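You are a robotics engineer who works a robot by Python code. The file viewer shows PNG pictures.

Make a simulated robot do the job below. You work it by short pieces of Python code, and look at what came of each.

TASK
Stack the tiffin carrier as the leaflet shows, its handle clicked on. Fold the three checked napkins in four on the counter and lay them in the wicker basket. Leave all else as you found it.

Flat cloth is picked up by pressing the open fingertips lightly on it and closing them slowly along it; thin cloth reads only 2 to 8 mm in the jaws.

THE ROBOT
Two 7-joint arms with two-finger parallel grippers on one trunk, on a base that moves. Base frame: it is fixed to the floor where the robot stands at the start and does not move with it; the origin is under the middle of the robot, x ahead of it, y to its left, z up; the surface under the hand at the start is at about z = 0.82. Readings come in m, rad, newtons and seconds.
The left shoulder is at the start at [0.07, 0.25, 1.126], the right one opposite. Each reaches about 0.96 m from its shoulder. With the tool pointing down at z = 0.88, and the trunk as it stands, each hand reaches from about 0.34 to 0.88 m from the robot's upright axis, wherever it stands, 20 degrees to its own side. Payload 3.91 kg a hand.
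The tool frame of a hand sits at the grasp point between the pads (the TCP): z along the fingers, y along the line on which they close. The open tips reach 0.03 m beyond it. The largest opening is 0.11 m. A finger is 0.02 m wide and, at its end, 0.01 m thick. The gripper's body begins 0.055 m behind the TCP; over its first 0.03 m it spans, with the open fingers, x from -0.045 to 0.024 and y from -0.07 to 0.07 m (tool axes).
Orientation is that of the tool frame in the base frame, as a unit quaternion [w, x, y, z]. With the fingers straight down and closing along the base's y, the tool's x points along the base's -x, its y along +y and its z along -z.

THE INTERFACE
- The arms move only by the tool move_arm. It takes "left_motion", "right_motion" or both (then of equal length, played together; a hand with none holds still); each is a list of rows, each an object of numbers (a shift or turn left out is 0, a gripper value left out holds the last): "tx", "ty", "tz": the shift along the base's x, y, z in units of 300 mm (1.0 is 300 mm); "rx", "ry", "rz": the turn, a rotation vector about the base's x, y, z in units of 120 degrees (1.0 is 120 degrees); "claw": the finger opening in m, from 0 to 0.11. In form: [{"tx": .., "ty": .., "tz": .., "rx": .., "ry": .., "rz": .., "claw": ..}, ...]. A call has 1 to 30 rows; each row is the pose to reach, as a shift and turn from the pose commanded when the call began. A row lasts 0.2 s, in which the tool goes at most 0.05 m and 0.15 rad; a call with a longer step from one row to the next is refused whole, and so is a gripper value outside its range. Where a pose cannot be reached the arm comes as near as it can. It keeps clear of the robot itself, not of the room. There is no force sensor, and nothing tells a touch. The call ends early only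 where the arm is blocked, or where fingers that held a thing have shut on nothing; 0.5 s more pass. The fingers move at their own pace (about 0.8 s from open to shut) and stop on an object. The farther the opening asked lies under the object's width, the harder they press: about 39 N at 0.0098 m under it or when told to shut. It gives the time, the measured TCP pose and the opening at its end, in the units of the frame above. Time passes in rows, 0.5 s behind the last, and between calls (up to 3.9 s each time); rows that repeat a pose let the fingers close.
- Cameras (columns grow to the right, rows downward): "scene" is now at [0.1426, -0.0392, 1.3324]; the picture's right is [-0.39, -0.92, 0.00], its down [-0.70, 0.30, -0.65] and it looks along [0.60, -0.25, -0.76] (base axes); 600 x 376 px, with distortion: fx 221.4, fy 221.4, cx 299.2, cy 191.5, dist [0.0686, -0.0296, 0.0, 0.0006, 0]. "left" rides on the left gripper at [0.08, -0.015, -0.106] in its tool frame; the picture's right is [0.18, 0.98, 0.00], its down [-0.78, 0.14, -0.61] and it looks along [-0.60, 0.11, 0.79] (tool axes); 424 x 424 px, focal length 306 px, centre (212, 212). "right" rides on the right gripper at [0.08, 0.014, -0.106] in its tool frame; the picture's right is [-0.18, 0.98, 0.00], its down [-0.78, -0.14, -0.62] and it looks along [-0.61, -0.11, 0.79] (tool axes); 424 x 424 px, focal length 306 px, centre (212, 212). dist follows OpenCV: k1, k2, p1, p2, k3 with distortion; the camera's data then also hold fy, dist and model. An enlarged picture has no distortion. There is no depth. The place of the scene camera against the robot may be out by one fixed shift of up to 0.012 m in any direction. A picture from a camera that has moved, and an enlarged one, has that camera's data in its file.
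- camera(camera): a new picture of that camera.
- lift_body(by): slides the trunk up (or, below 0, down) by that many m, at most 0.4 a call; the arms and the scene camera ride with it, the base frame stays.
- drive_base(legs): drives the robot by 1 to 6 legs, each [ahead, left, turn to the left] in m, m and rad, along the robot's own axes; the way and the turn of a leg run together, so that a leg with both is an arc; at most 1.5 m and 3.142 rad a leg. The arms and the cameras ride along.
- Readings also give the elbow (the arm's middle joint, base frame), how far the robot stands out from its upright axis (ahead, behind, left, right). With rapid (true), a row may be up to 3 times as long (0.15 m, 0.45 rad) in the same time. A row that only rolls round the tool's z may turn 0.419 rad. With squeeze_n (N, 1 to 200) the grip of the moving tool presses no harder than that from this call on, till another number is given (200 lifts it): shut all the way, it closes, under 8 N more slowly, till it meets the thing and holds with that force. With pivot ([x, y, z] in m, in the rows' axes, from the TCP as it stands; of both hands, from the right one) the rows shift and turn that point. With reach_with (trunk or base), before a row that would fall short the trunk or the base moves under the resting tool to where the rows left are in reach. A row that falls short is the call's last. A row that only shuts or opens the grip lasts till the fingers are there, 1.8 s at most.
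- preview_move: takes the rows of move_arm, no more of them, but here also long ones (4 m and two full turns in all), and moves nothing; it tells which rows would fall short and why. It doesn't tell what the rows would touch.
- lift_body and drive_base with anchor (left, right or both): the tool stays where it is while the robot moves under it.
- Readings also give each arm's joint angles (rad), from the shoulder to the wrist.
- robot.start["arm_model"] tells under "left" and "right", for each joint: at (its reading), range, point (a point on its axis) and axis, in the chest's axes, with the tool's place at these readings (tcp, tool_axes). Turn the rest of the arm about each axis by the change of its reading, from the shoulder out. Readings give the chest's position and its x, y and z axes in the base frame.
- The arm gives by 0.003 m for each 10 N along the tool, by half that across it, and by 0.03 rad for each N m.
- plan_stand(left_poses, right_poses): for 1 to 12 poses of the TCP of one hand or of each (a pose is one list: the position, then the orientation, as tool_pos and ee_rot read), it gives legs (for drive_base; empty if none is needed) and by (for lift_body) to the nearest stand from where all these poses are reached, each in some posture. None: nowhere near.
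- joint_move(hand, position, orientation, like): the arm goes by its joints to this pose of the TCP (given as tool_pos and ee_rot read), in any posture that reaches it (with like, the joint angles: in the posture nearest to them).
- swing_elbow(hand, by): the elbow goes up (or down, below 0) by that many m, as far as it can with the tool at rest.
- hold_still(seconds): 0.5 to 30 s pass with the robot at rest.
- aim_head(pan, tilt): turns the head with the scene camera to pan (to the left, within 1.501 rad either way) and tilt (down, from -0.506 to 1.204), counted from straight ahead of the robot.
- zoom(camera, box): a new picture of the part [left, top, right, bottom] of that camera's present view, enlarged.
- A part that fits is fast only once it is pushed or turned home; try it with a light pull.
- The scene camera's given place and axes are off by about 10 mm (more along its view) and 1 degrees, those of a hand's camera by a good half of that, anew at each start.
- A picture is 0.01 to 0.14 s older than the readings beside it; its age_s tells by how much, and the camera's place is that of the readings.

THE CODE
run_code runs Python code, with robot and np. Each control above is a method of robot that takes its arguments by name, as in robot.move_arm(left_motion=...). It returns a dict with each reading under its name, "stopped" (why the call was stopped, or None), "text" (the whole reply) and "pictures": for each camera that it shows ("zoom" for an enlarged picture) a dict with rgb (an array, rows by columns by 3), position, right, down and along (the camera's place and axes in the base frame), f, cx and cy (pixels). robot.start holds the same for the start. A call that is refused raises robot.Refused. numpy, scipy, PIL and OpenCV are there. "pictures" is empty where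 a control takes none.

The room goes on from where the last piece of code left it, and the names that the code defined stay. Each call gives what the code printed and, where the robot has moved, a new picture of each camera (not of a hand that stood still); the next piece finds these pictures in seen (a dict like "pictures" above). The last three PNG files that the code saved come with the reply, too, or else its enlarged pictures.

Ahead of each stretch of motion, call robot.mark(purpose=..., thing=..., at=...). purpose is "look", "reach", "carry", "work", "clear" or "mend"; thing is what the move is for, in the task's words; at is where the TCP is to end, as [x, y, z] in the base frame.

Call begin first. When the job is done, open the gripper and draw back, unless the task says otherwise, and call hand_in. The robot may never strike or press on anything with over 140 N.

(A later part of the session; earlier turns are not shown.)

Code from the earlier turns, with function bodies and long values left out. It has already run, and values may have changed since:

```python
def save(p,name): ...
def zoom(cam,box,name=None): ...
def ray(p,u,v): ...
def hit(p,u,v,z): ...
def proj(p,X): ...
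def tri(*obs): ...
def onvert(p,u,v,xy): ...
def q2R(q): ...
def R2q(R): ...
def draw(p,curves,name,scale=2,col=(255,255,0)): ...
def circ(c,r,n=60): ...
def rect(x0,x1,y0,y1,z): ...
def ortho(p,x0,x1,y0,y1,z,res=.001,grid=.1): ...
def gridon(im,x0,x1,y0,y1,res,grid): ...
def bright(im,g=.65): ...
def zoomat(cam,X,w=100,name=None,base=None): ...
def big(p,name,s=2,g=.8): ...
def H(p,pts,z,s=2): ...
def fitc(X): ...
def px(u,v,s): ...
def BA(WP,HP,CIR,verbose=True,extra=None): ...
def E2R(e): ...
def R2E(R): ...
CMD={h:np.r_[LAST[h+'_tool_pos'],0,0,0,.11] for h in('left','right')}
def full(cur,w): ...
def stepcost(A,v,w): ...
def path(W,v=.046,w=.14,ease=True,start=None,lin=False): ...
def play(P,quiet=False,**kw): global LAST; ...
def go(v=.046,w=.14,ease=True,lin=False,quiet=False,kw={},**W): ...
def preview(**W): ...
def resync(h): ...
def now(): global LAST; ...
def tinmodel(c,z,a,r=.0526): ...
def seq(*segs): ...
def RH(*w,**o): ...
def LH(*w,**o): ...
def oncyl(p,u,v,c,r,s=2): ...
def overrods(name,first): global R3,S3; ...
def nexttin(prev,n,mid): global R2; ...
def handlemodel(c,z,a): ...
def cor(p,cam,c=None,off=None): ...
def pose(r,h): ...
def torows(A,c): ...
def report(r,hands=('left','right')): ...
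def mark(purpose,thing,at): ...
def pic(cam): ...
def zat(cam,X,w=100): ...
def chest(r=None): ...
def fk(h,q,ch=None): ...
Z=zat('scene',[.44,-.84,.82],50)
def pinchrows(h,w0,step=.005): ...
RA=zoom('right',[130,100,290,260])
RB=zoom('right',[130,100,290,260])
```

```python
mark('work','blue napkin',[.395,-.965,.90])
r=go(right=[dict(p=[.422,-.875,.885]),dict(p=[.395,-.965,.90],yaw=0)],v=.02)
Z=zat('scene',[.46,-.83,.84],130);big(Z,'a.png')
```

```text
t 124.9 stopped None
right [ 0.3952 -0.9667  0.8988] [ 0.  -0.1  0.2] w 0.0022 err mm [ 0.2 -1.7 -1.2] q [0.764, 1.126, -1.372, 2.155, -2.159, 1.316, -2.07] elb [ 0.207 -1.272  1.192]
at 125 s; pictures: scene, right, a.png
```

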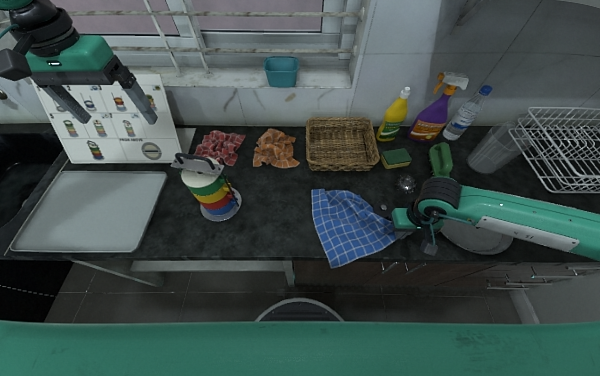

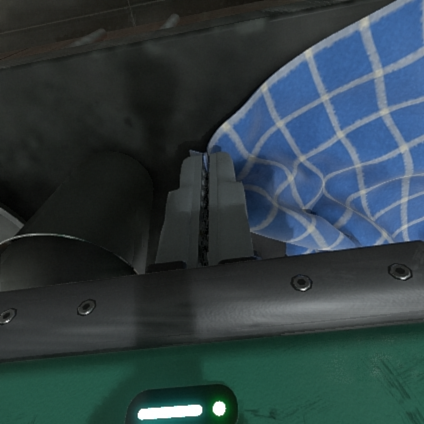

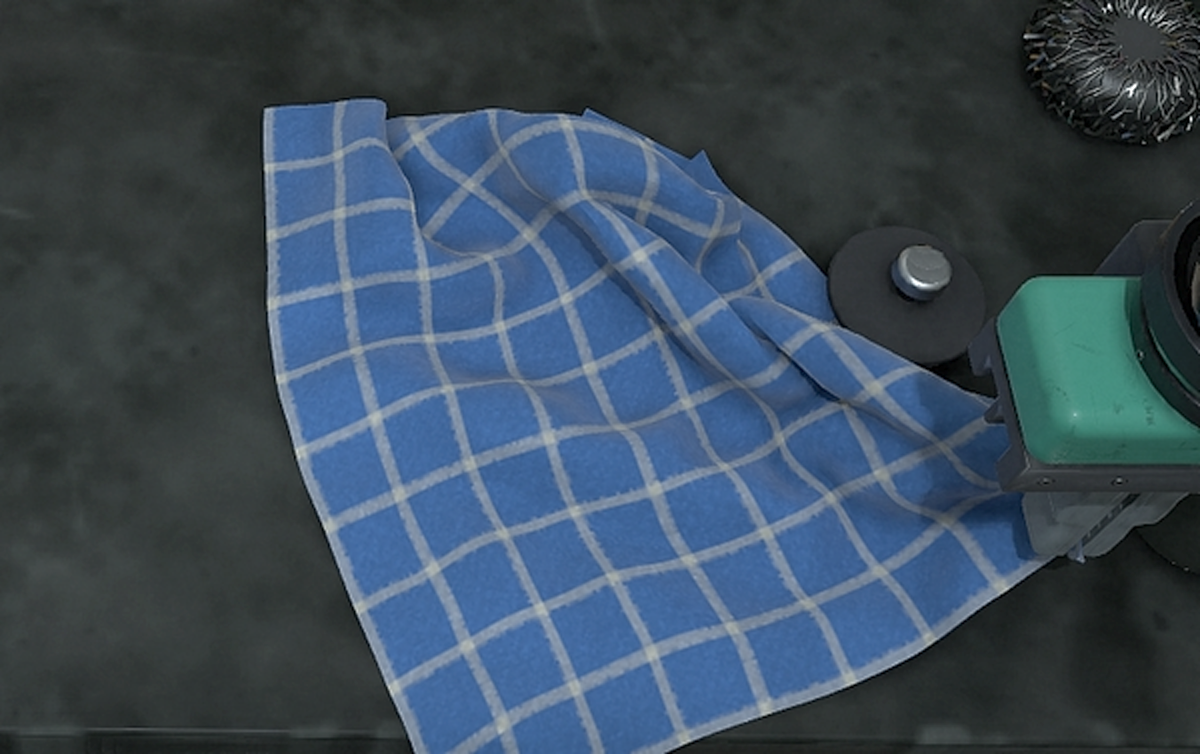

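```python
Z=zat('scene',[.42,-.82,.82],140)
save(bright(ortho(cor(Z,'scene'),.28,.62,-1.02,-.64,.821,.0004,.05)),'a.png')
Z=zat('scene',[.34,-.77,.82],50);big(Z,'b.png')
```

```text
at 125 s; pictures: a.png, b.png
```

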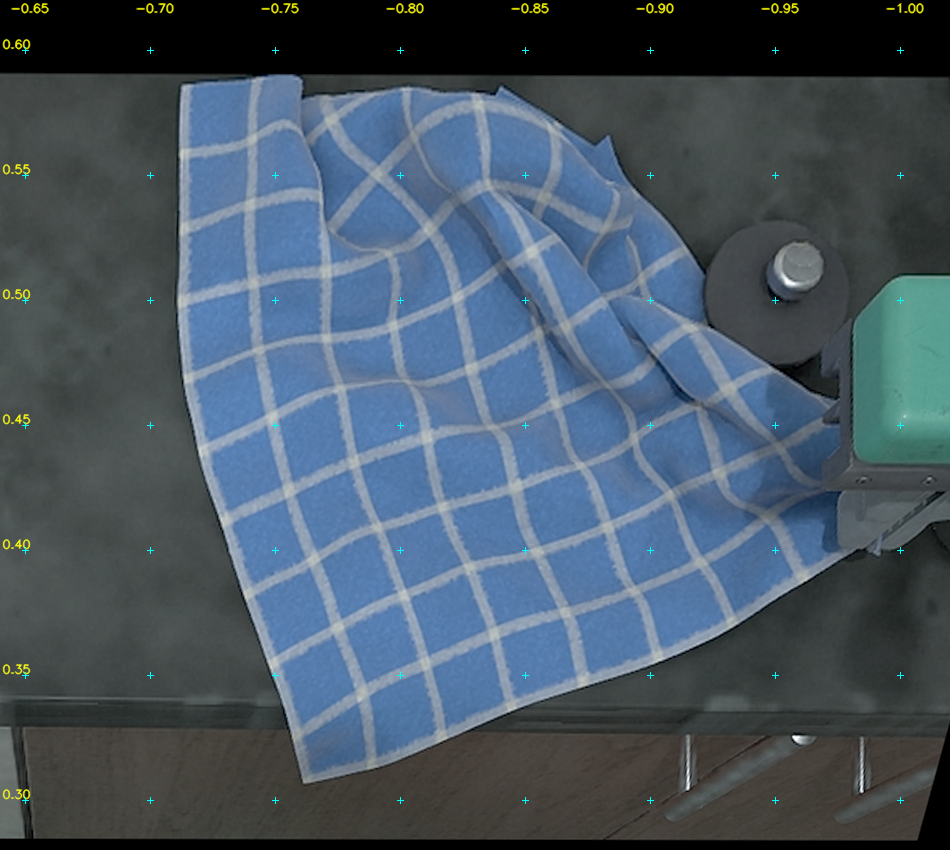

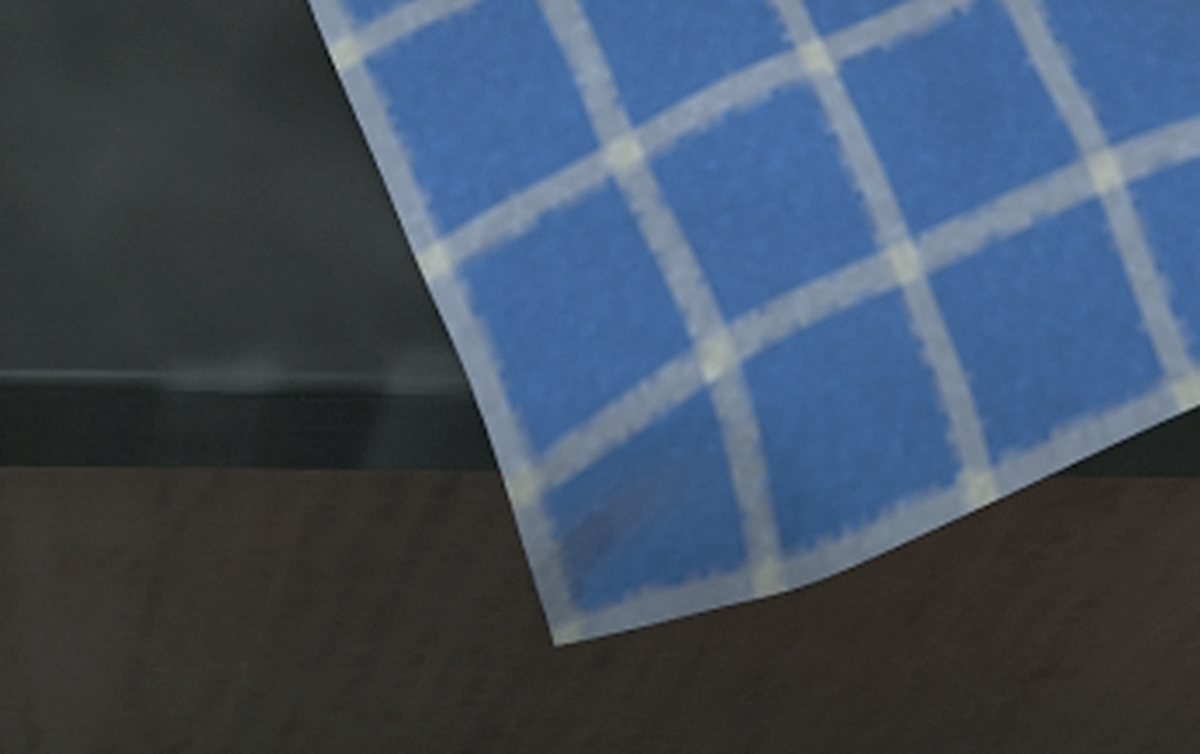

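```python
mark('work','blue napkin',[.565,-.90,.97])
r=go(right=[dict(p=[.47,-.945,.965],yaw=15),dict(p=[.565,-.90,.97],yaw=30)],v=.022)
Z=zat('scene',[.45,-.82,.82],150);big(Z,'b.png')
save(bright(ortho(cor(Z,'scene'),.28,.62,-1.02,-.64,.821,.0004,.05)),'a.png')
```

```text
t 127.6 stopped None
right [ 0.5644 -0.9009  0.9685] [29.9 -0.1  0.1] w 0.002 err mm [-0.6 -0.9 -1.5] q [1.059, 0.796, -1.323, 1.78, -1.944, 1.515, -2.712] elb [ 0.33  -1.191  1.187]
at 128 s; pictures: scene, right, b.png, a.png
```

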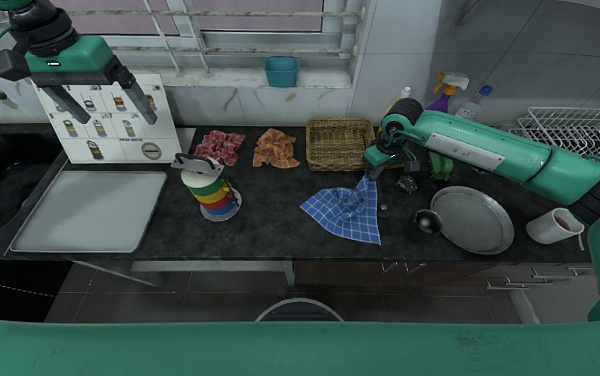

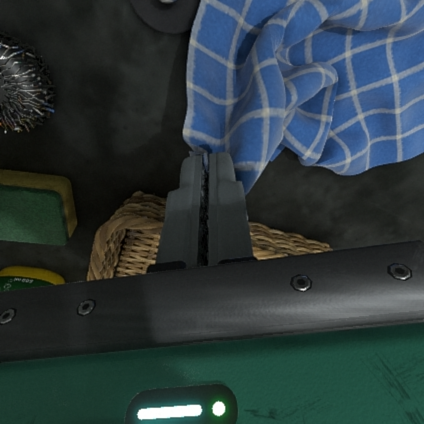

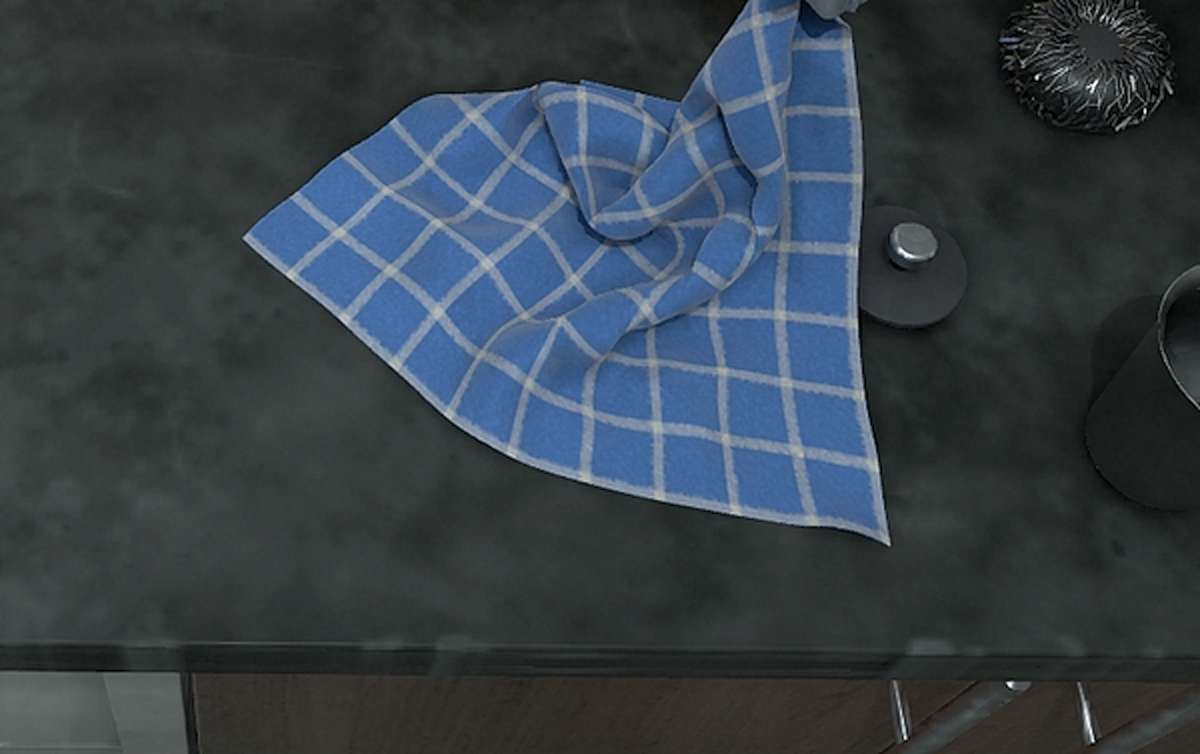

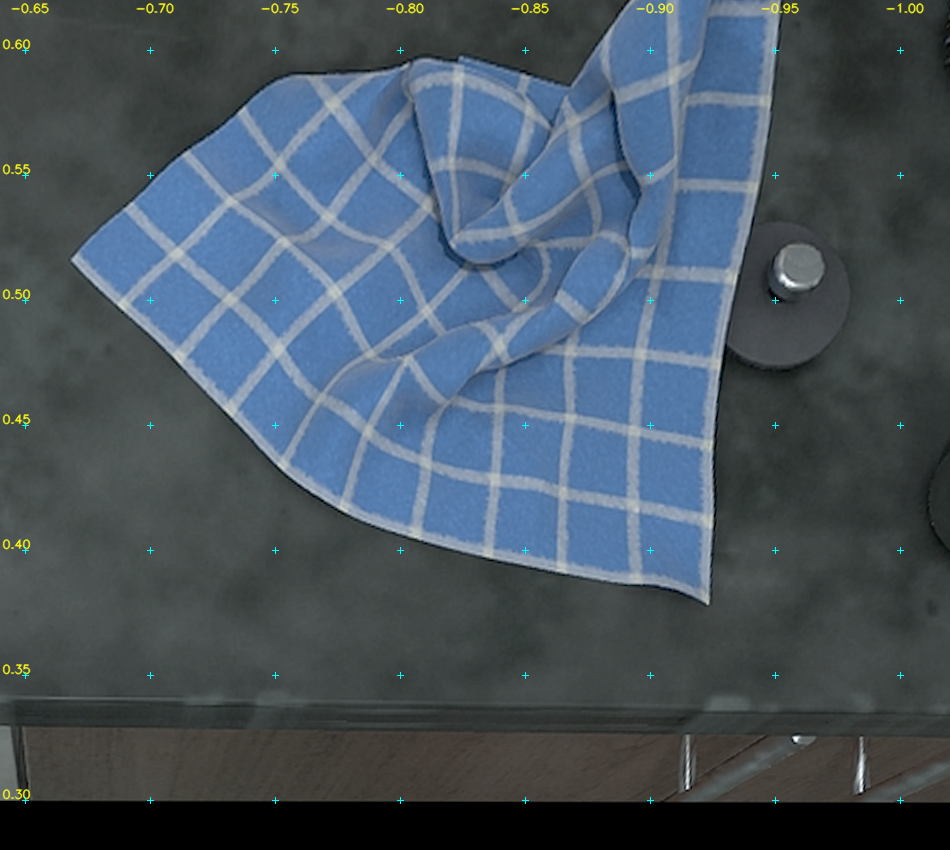

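```python
W=dict(right=[dict(p=[.585,-.897,.93]),dict(p=[.602,-.895,.90])],left=[dict(p=[.42,-.66,1.16],yaw=-50,claw=.06),dict(p=[.392,-.905,.925],yaw=-90,claw=.04)])
pv=preview(**W)
if 'every row is in reach' in pv['text']:
    mark('reach','blue napkin',[.392,-.905,.925])
    r=go(**W)
    LB=zoom('left',[60,0,340,280]);save(bright(ortho(cor(LB,'left'),.33,.50,-.98,-.80,.821,.0002,.02)),'a.png')
```

```text
every row is in reach
t 132.2 stopped None
right [ 0.6024 -0.8963  0.8995] [29.9 -0.2 -0. ] w 0.002 err mm [ 0.4 -1.3 -0.5] q [1.012, 0.689, -1.363, 1.559, -2.0, 1.405, -2.803] elb [ 0.346 -1.159  1.16 ]
left [ 0.3914 -0.9049  0.9252] [-89.9  -0.1   0.4] w 0.042 err mm [-0.6  0.1  0.2] q [1.269, -0.274, -1.852, 1.408, 1.297, -1.337, 0.187] elb [ 0.432 -0.546  1.208]
at 132 s; pictures: scene, right, left, a.png
```

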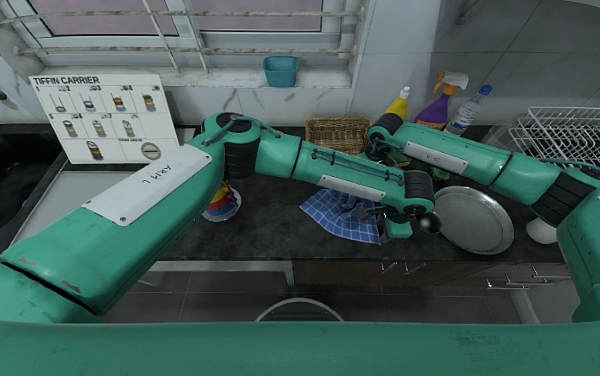

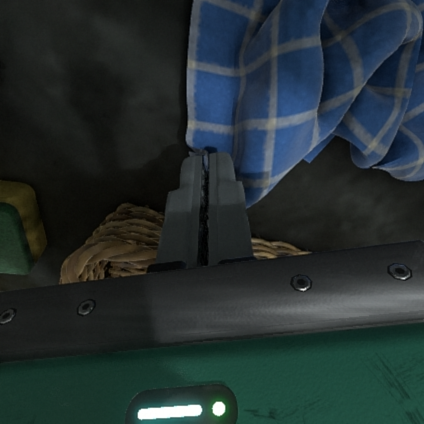

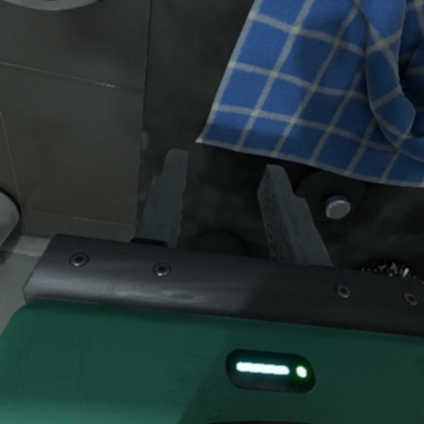

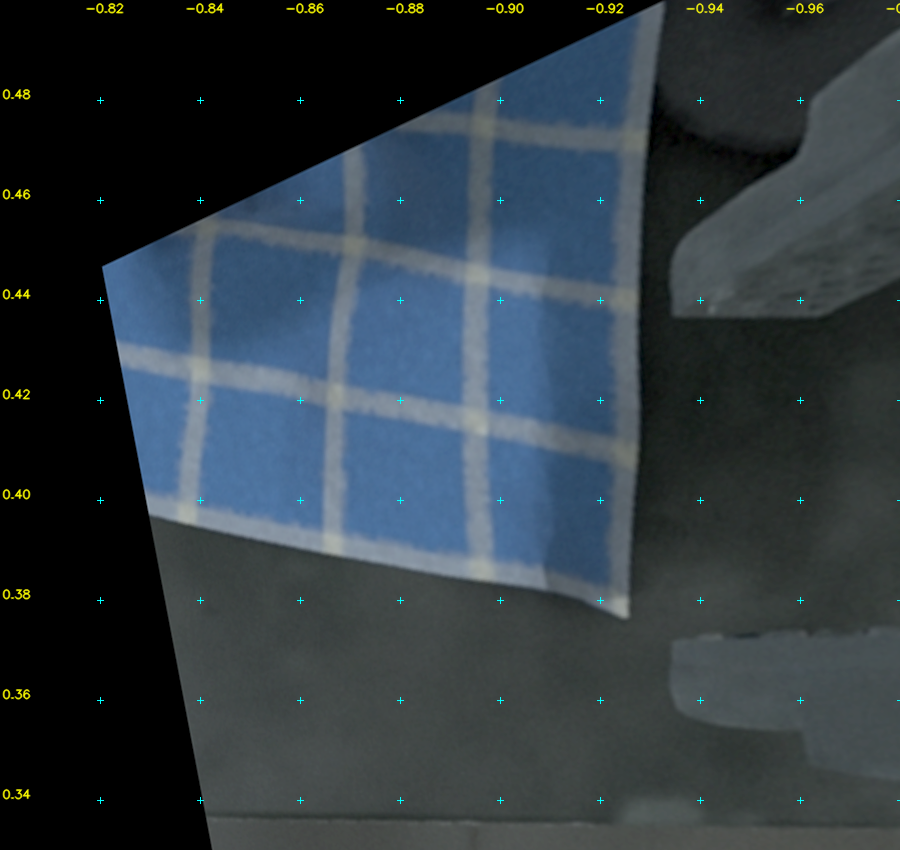

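```python
def closerows(hs,step=.004,dz=-.0001,shift=None):
    # slow close: a slight sink in each row keeps the rows flowing
    w0={h:CMD[h][6] for h in hs};n=int(np.ceil((max(w0.values())-.012)/step));P={}
    for h in hs:
        ws=list(np.linspace(w0[h],.012,n+1)[1:])+[0.,0.];A=np.repeat(CMD[h][None],len(ws),0);A[:,6]=ws
        k=np.minimum(np.arange(1,len(ws)+1),n+1);A[:,2]+=dz*k
        if shift is not None and h in shift: A[:,:3]+=np.outer((w0[h]-A[:,6])/w0[h],shift[h])
        P[h]=A
    return P
mark('reach','blue napkin',[.411,-.917,.85])
r=play(seq(LH(dict(p=[.409,-.916,.89],yaw=-92),dict(p=[.4115,-.917,.86]),v=.022,ease=False),LH(dict(z=.8475),v=.006,ease=False)))
LA=zoom('left',[130,100,290,260])
big(LA,'a.png')
```

```text
t 134.1 stopped None
left [ 0.4117 -0.9173  0.8516] [-92.2   0.2  -0. ] w 0.0398 err mm [ 0.2 -0.3  4.1] q [1.161, -0.335, -1.929, 1.175, 1.276, -1.236, 0.019] elb [ 0.409 -0.569  1.171]
at 134 s; pictures: scene, left, a.png
```

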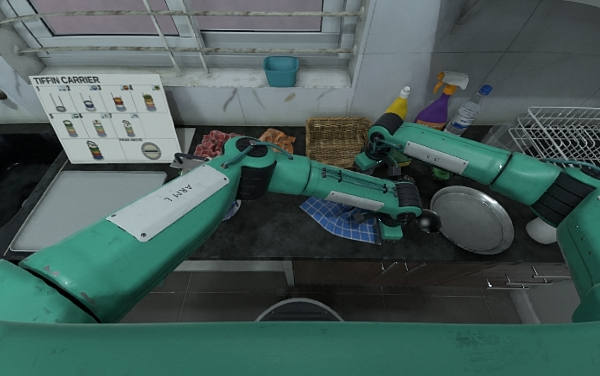

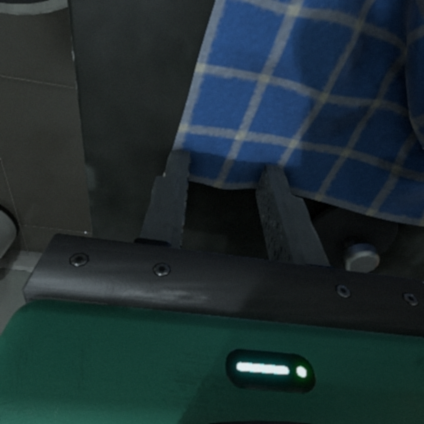

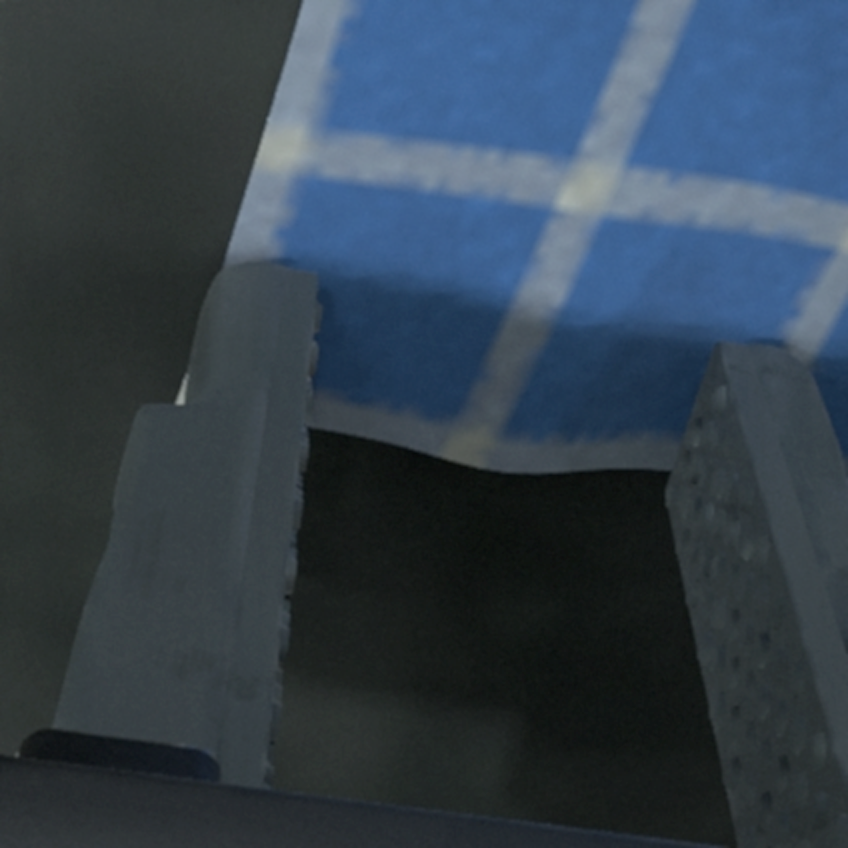

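```python
mark('reach','blue napkin',[.42,-.917,.851])
r=play(closerows(['left'],dz=.0001,shift={'left':[.008,0,0]}))
big(zoom('left',[130,100,290,260]),'a.png')
```

```text
t 137.5 stopped None
left [ 0.4179 -0.9179  0.8517] [-92.2  -0.2   0. ] w 0.0022 err mm [-1.6 -0.9  3.4] q [1.161, -0.333, -1.923, 1.161, 1.279, -1.234, 0.003] elb [ 0.408 -0.568  1.171]
at 138 s; pictures: scene, left, a.png
```

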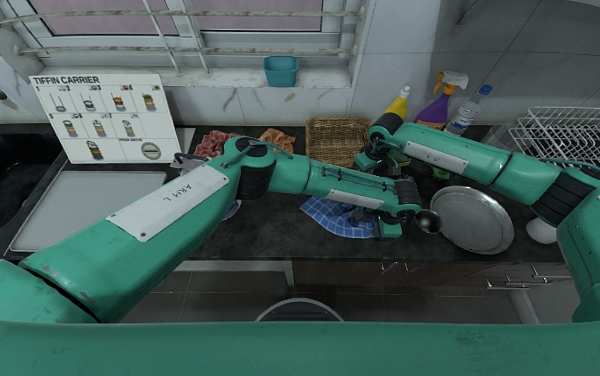

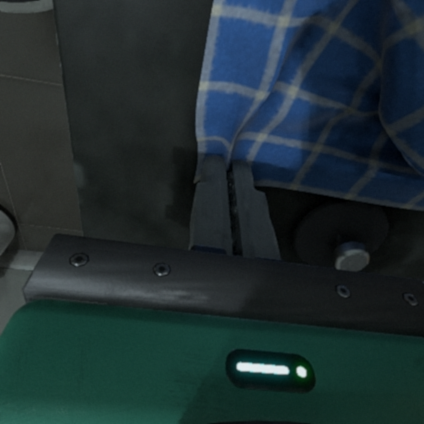

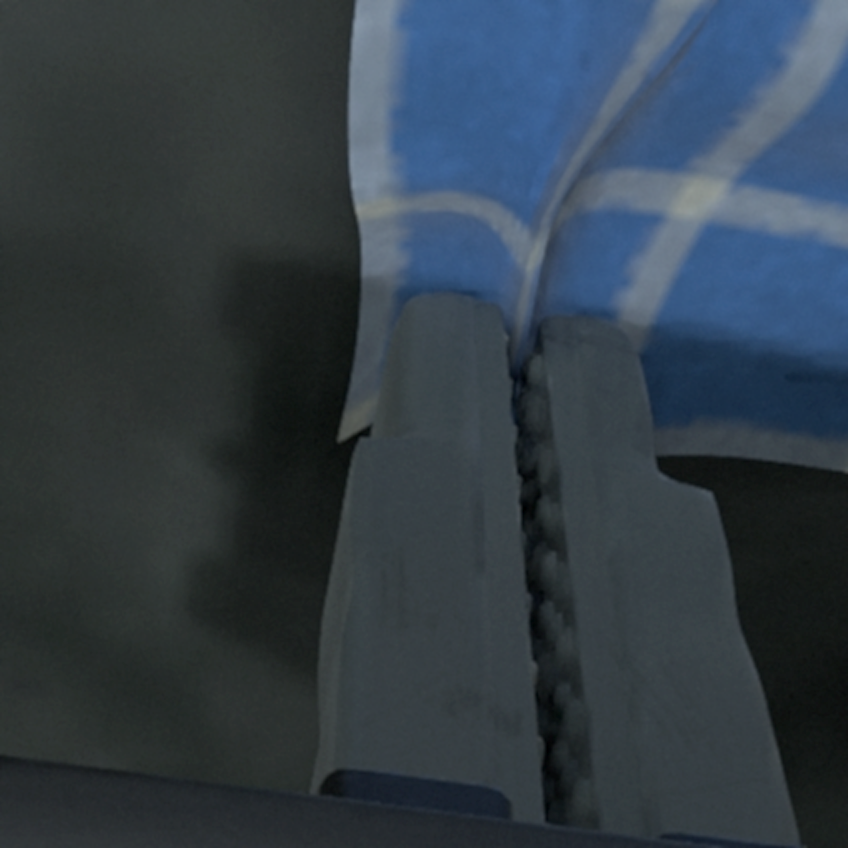

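```python
def pair(c,ang,sep,zl,zr,yl,yr):
    d=np.array([np.cos(np.radians(ang)),np.sin(np.radians(ang))])*sep/2
    return dict(p=[*(np.array(c)+d),zl],yaw=yl),dict(p=[*(np.array(c)-d),zr],yaw=yr)
def pairs(*ps):
    a=[pair(*p) for p in ps];return dict(left=[x[0] for x in a],right=[x[1] for x in a])
W=pairs(([.508,-.895],184,.187,.905,.925,-94,30),([.495,-.85],160,.188,1.0,1.0,-115,25),([.465,-.79],125,.19,1.10,1.10,-147,14),([.43,-.745],90,.193,1.175,1.175,-180,0))
pv=preview(**W)
if 'every row is in reach' in pv['text']:
    mark('work','blue napkin',[.43,-.745,1.175])
    r=go(v=.03,w=.11,**W)
    Z=zat('scene',[.43,-.745,1.02],220);big(Z,'a.png')
```

```text
every row is in reach
t 141.8 stopped None
left [ 0.4304 -0.6485  1.1752] [-180.    -0.2    0.4] w 0.0022 err mm [0.4 0.  0.2] q [1.709, 0.415, -1.592, 2.086, 1.696, -1.531, -1.477] elb [ 0.441 -0.276  1.376]
right [ 0.4297 -0.8434  1.1748] [ 0.  -0.2  0.4] w 0.002 err mm [-0.3 -1.9 -0.2] q [1.412, 0.82, -1.26, 2.267, -1.536, 1.78, -1.705] elb [ 0.356 -1.199  1.286]
at 142 s; pictures: scene, right, left, a.png
```

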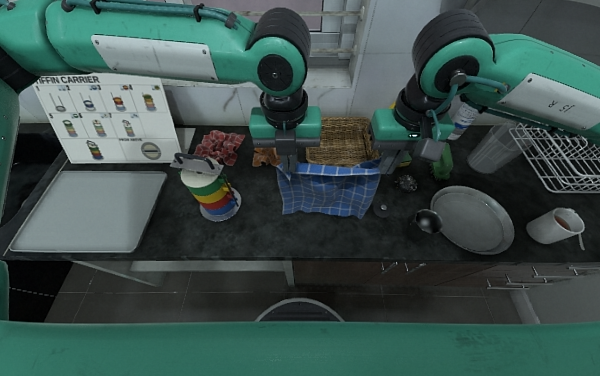

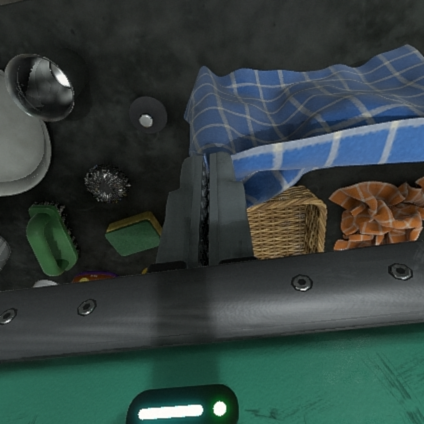

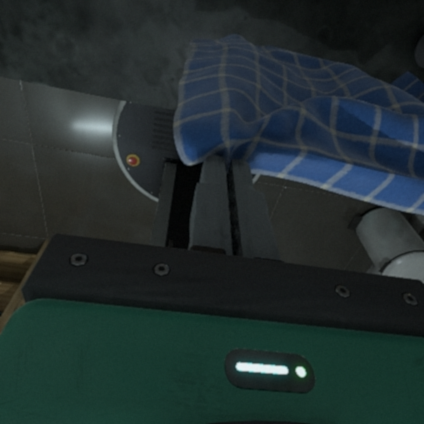

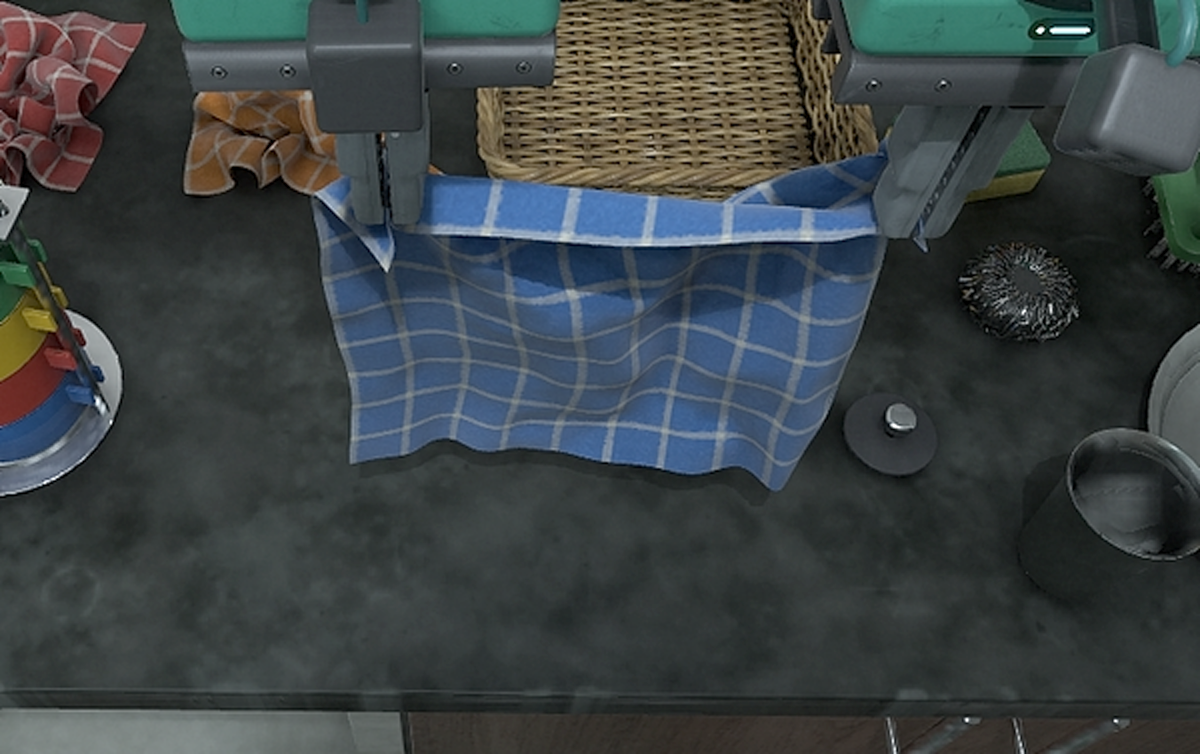

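```python
def line(pts,vc,sep,yl,yr): return pairs(*[([u,vc],90,sep,z,z,yl,yr) for u,z in pts])
W=line([(.365,1.168),(.36,1.15),(.395,1.118),(.47,1.065),(.56,1.005)],-.74,.195,-180,0)
pv=preview(**W)
if 'every row is in reach' in pv['text']:
    mark('work','blue napkin',[.56,-.74,1.005])
    r=go(v=.026,**W)
    Z=zat('scene',[.47,-.745,.88],180);big(Z,'a.png')
    save(bright(ortho(cor(Z,'scene'),.32,.62,-.96,-.54,.821,.0004,.05)),'b.png')
```

```text
every row is in reach
t 148.2 stopped None
left [ 0.5598 -0.6418  1.0049] [-179.8   -0.1    0.4] w 0.0022 err mm [-0.2  0.7 -0.1] q [1.475, 0.361, -1.784, 1.669, 1.454, -1.326, -1.81] elb [ 0.449 -0.296  1.286]
right [ 0.5599 -0.8387  1.004 ] [ 0.  -0.3  0.1] w 0.002 err mm [-0.1 -1.2 -1. ] q [1.204, 0.696, -1.435, 1.815, -1.874, 1.532, -2.037] elb [ 0.371 -1.161  1.215]
at 148 s; pictures: scene, right, left, a.png, b.png
```

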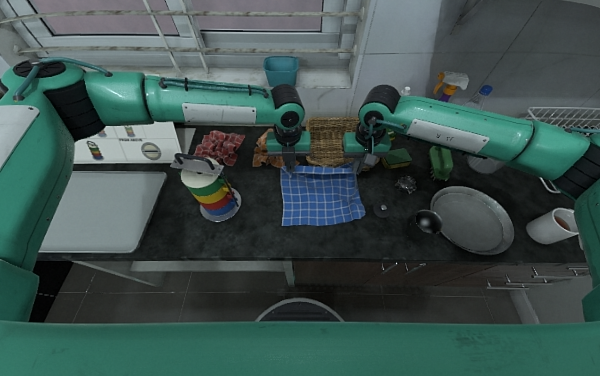

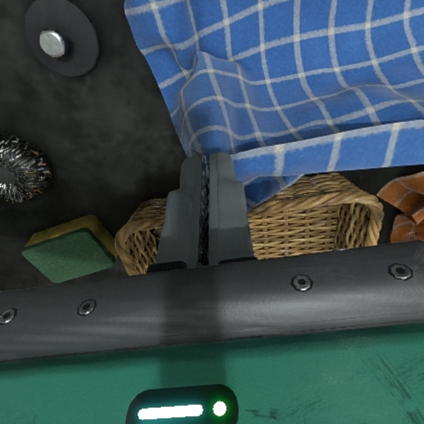

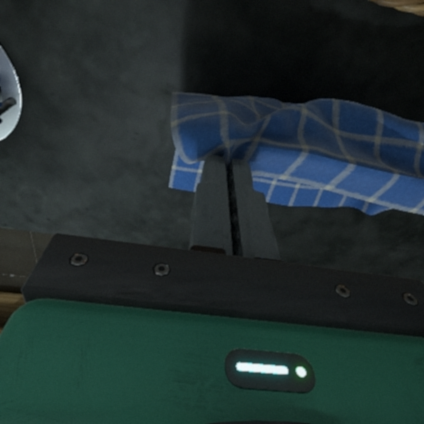

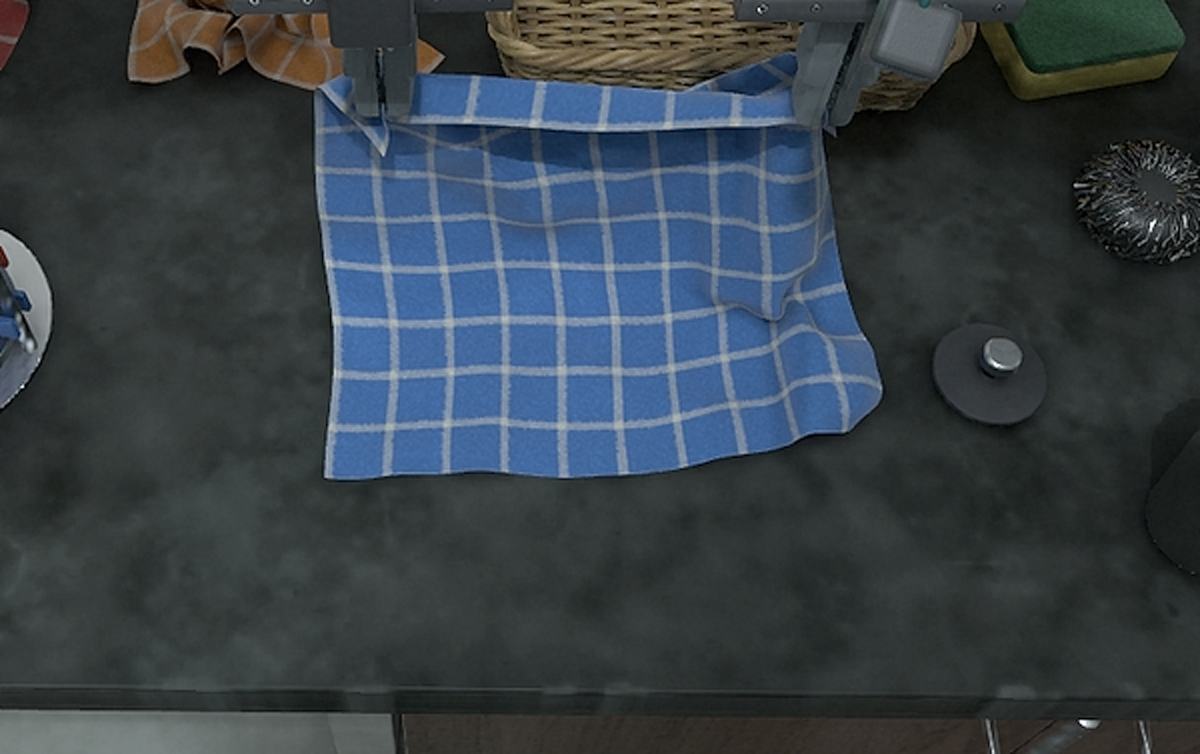

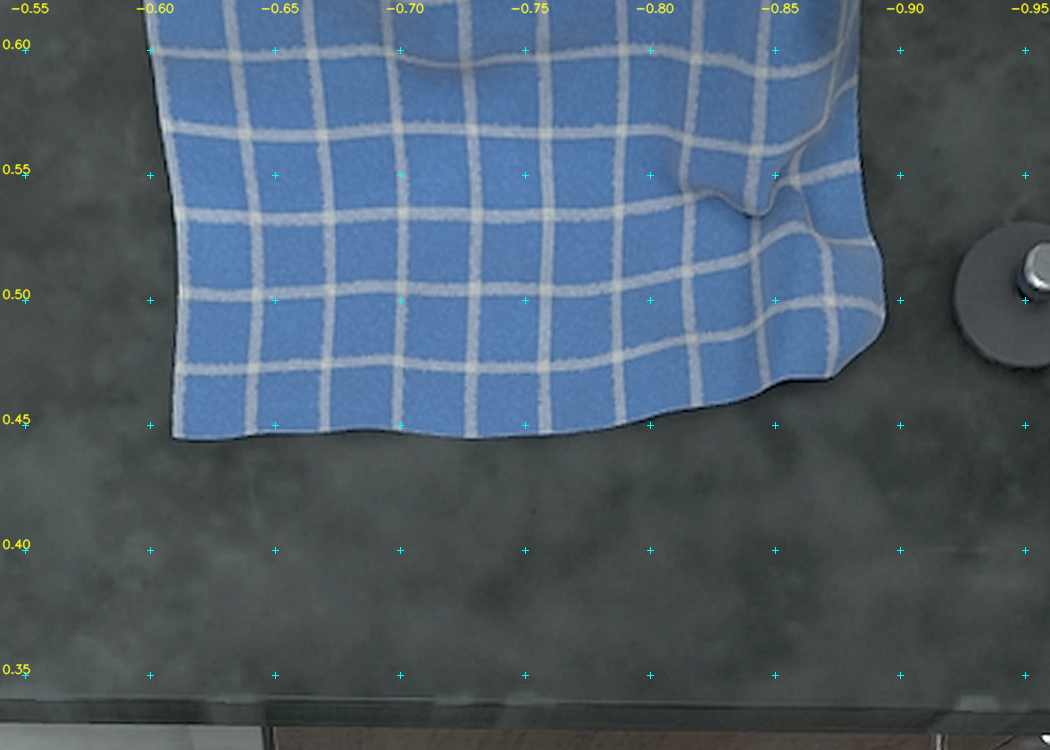

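```python
Z0=zat('scene',[.49,-.87,.82],50)
mark('work','blue napkin',[.605,-.705,.99])
r=go(v=.03,**pairs(([.605,-.705],90,.196,.99,.99,-180,0)))
Z=zat('scene',[.5,-.72,.88],180);big(Z,'a.png');big(Z0,'b.png');big(zat('scene',[.51,-.85,.82],50),'c.png')
```

```text
t 149.6 stopped None
left [ 0.6045 -0.6067  0.99  ] [-179.8   -0.1    0.5] w 0.0022 err mm [-0.5  0.3 -0. ] q [1.452, 0.398, -1.777, 1.55, 1.464, -1.309, -1.963] elb [ 0.444 -0.283  1.278]
right [ 0.6048 -0.8045  0.9891] [ 0.  -0.4  0.1] w 0.002 err mm [-0.2 -1.5 -0.9] q [1.213, 0.564, -1.443, 1.627, -1.883, 1.515, -2.089] elb [ 0.399 -1.116  1.207]
at 150 s; pictures: scene, right, left, a.png, b.png, c.png
```

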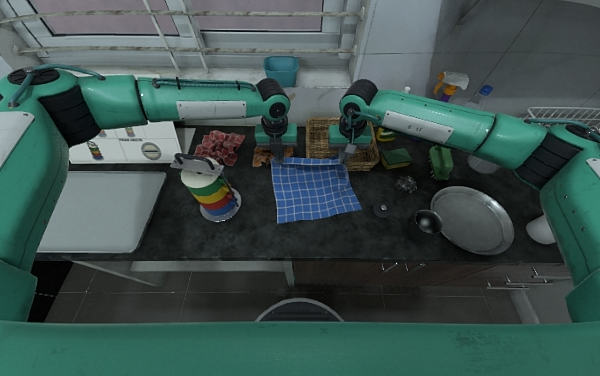

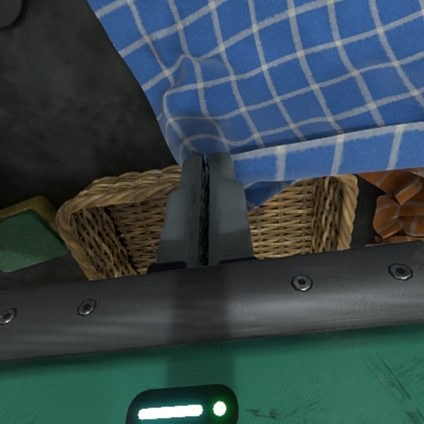

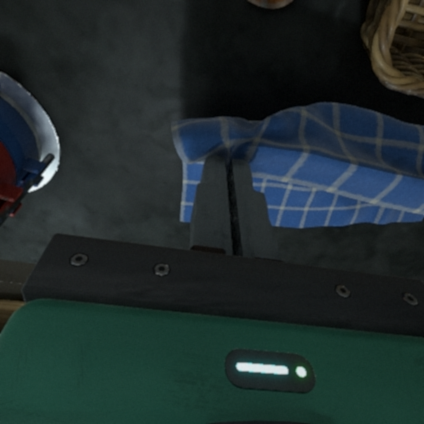

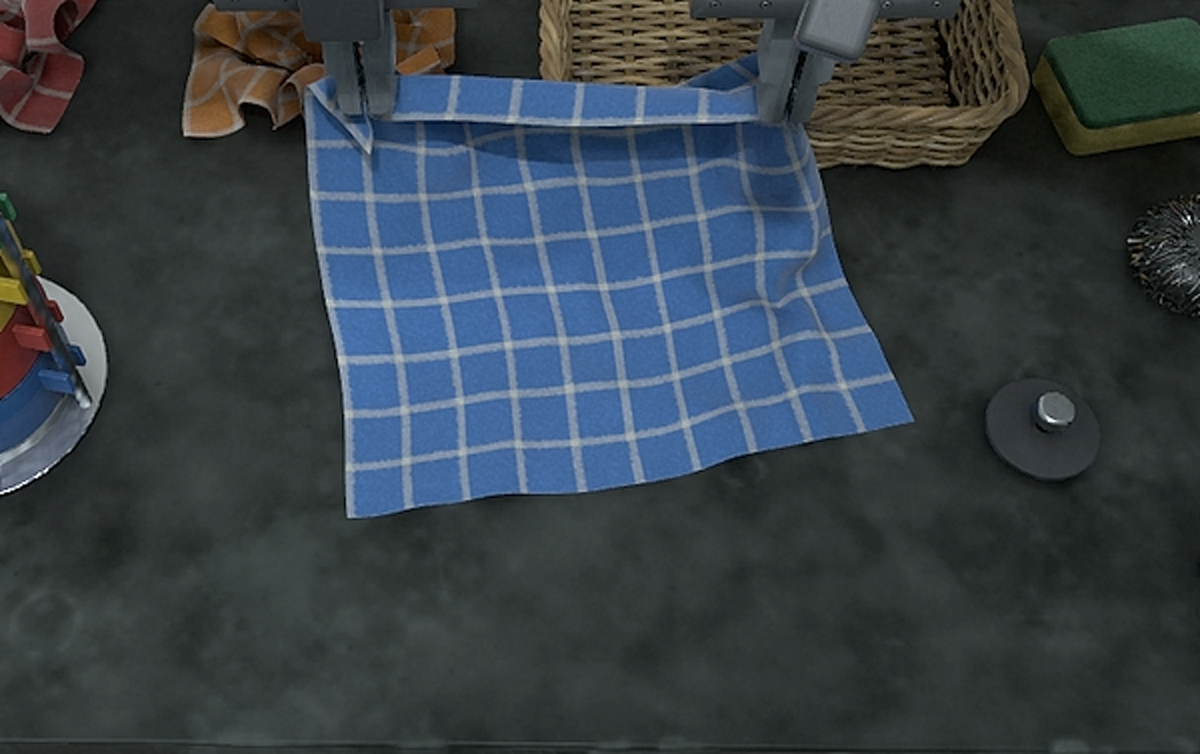

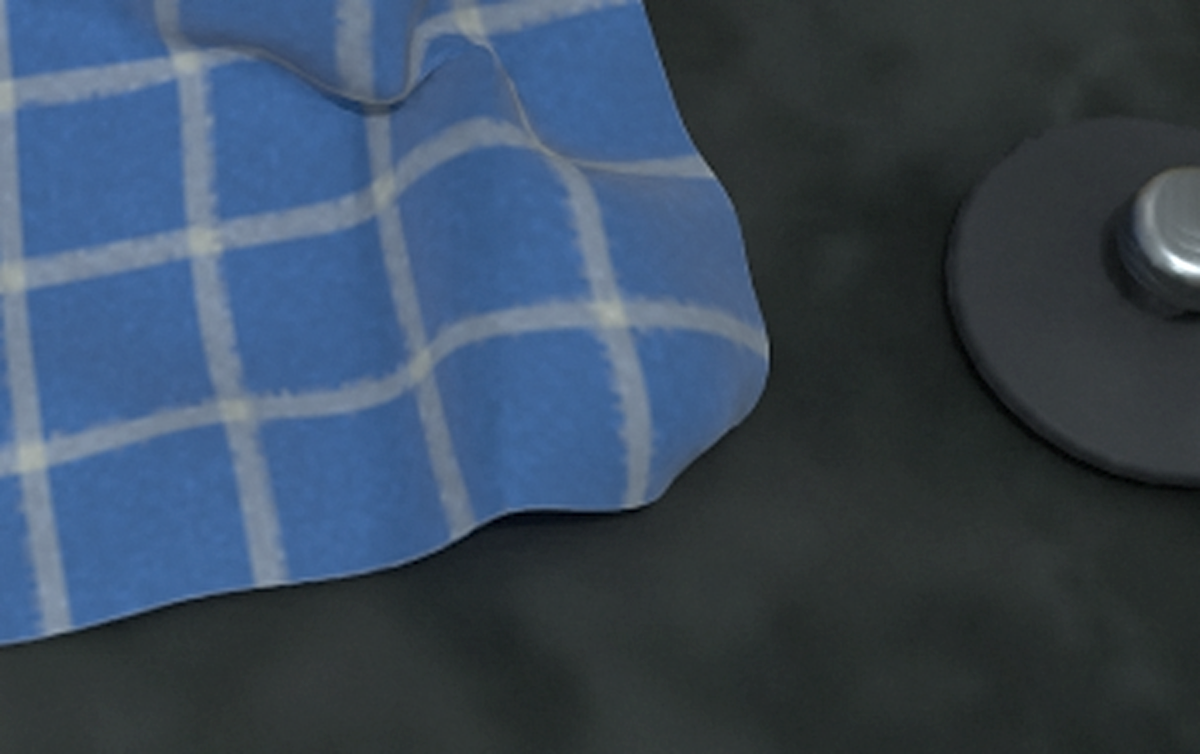

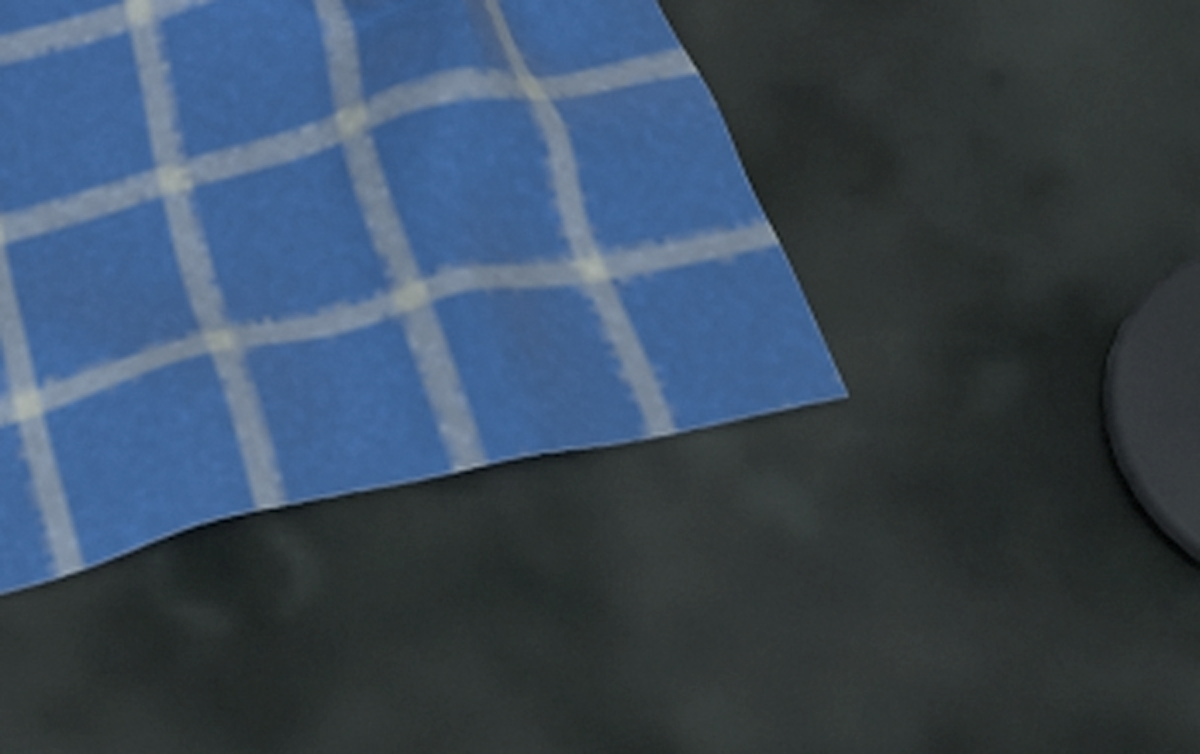

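```python
OFFS={'left':np.array([-.003,-.002]),'right':np.array([.002,-.002])}
def foldtarget(cl,cr,sep,inn=.009):
    cl=np.array(cl[:2]);cr=np.array(cr[:2]);e=(cl-cr)/np.linalg.norm(cl-cr);n=np.array([e[1],-e[0]])
    return (cl+cr)/2+n*inn+(OFFS['left']+OFFS['right'])/2,np.degrees(np.arctan2(e[1],e[0])),n
cs=H(cor(Z,'scene'),[(348,518),(913,421)],.821);print(cs,np.linalg.norm(cs[0]-cs[1]))
c,a,n=foldtarget(*cs,.196);print(c,a)
W=pairs((c+n*.088+[0,.008],90+(a-90)*.6,.196,.962,.962,-180+(a-90)*.6,(a-90)*.6),(c+n*.04,a,.196,.915,.915,-270+a,a-90),(c+n*.004,a,.196,.872,.872,-270+a,a-90))
mark('work','blue napkin',[*c,.872])
r=go(v=.02,**W)
Z=zat('scene',[.52,-.745,.85],180);big(Z,'a.png')
```

```text
[[ 0.4529 -0.5935  0.821 ]
 [ 0.5063 -0.8841  0.821 ]] 0.2955311826409315
[ 0.488  -0.7392] 100.40532564192603
t 152.2 stopped None
left [ 0.4737 -0.6419  0.8726] [-169.5   -0.1    0.3] w 0.0022 err mm [-0.5  0.2  0.6] q [1.272, 0.349, -1.92, 1.747, 1.187, -1.19, -1.44] elb [ 0.434 -0.3    1.207]
right [ 0.51   -0.8365  0.871 ] [10.4 -0.1  0.2] w 0.002 err mm [ 0.4 -1.6 -1. ] q [1.025, 0.688, -1.567, 1.787, -2.07, 1.33, -2.161] elb [ 0.347 -1.157  1.159]
at 152 s; pictures: scene, right, left, a.png
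```

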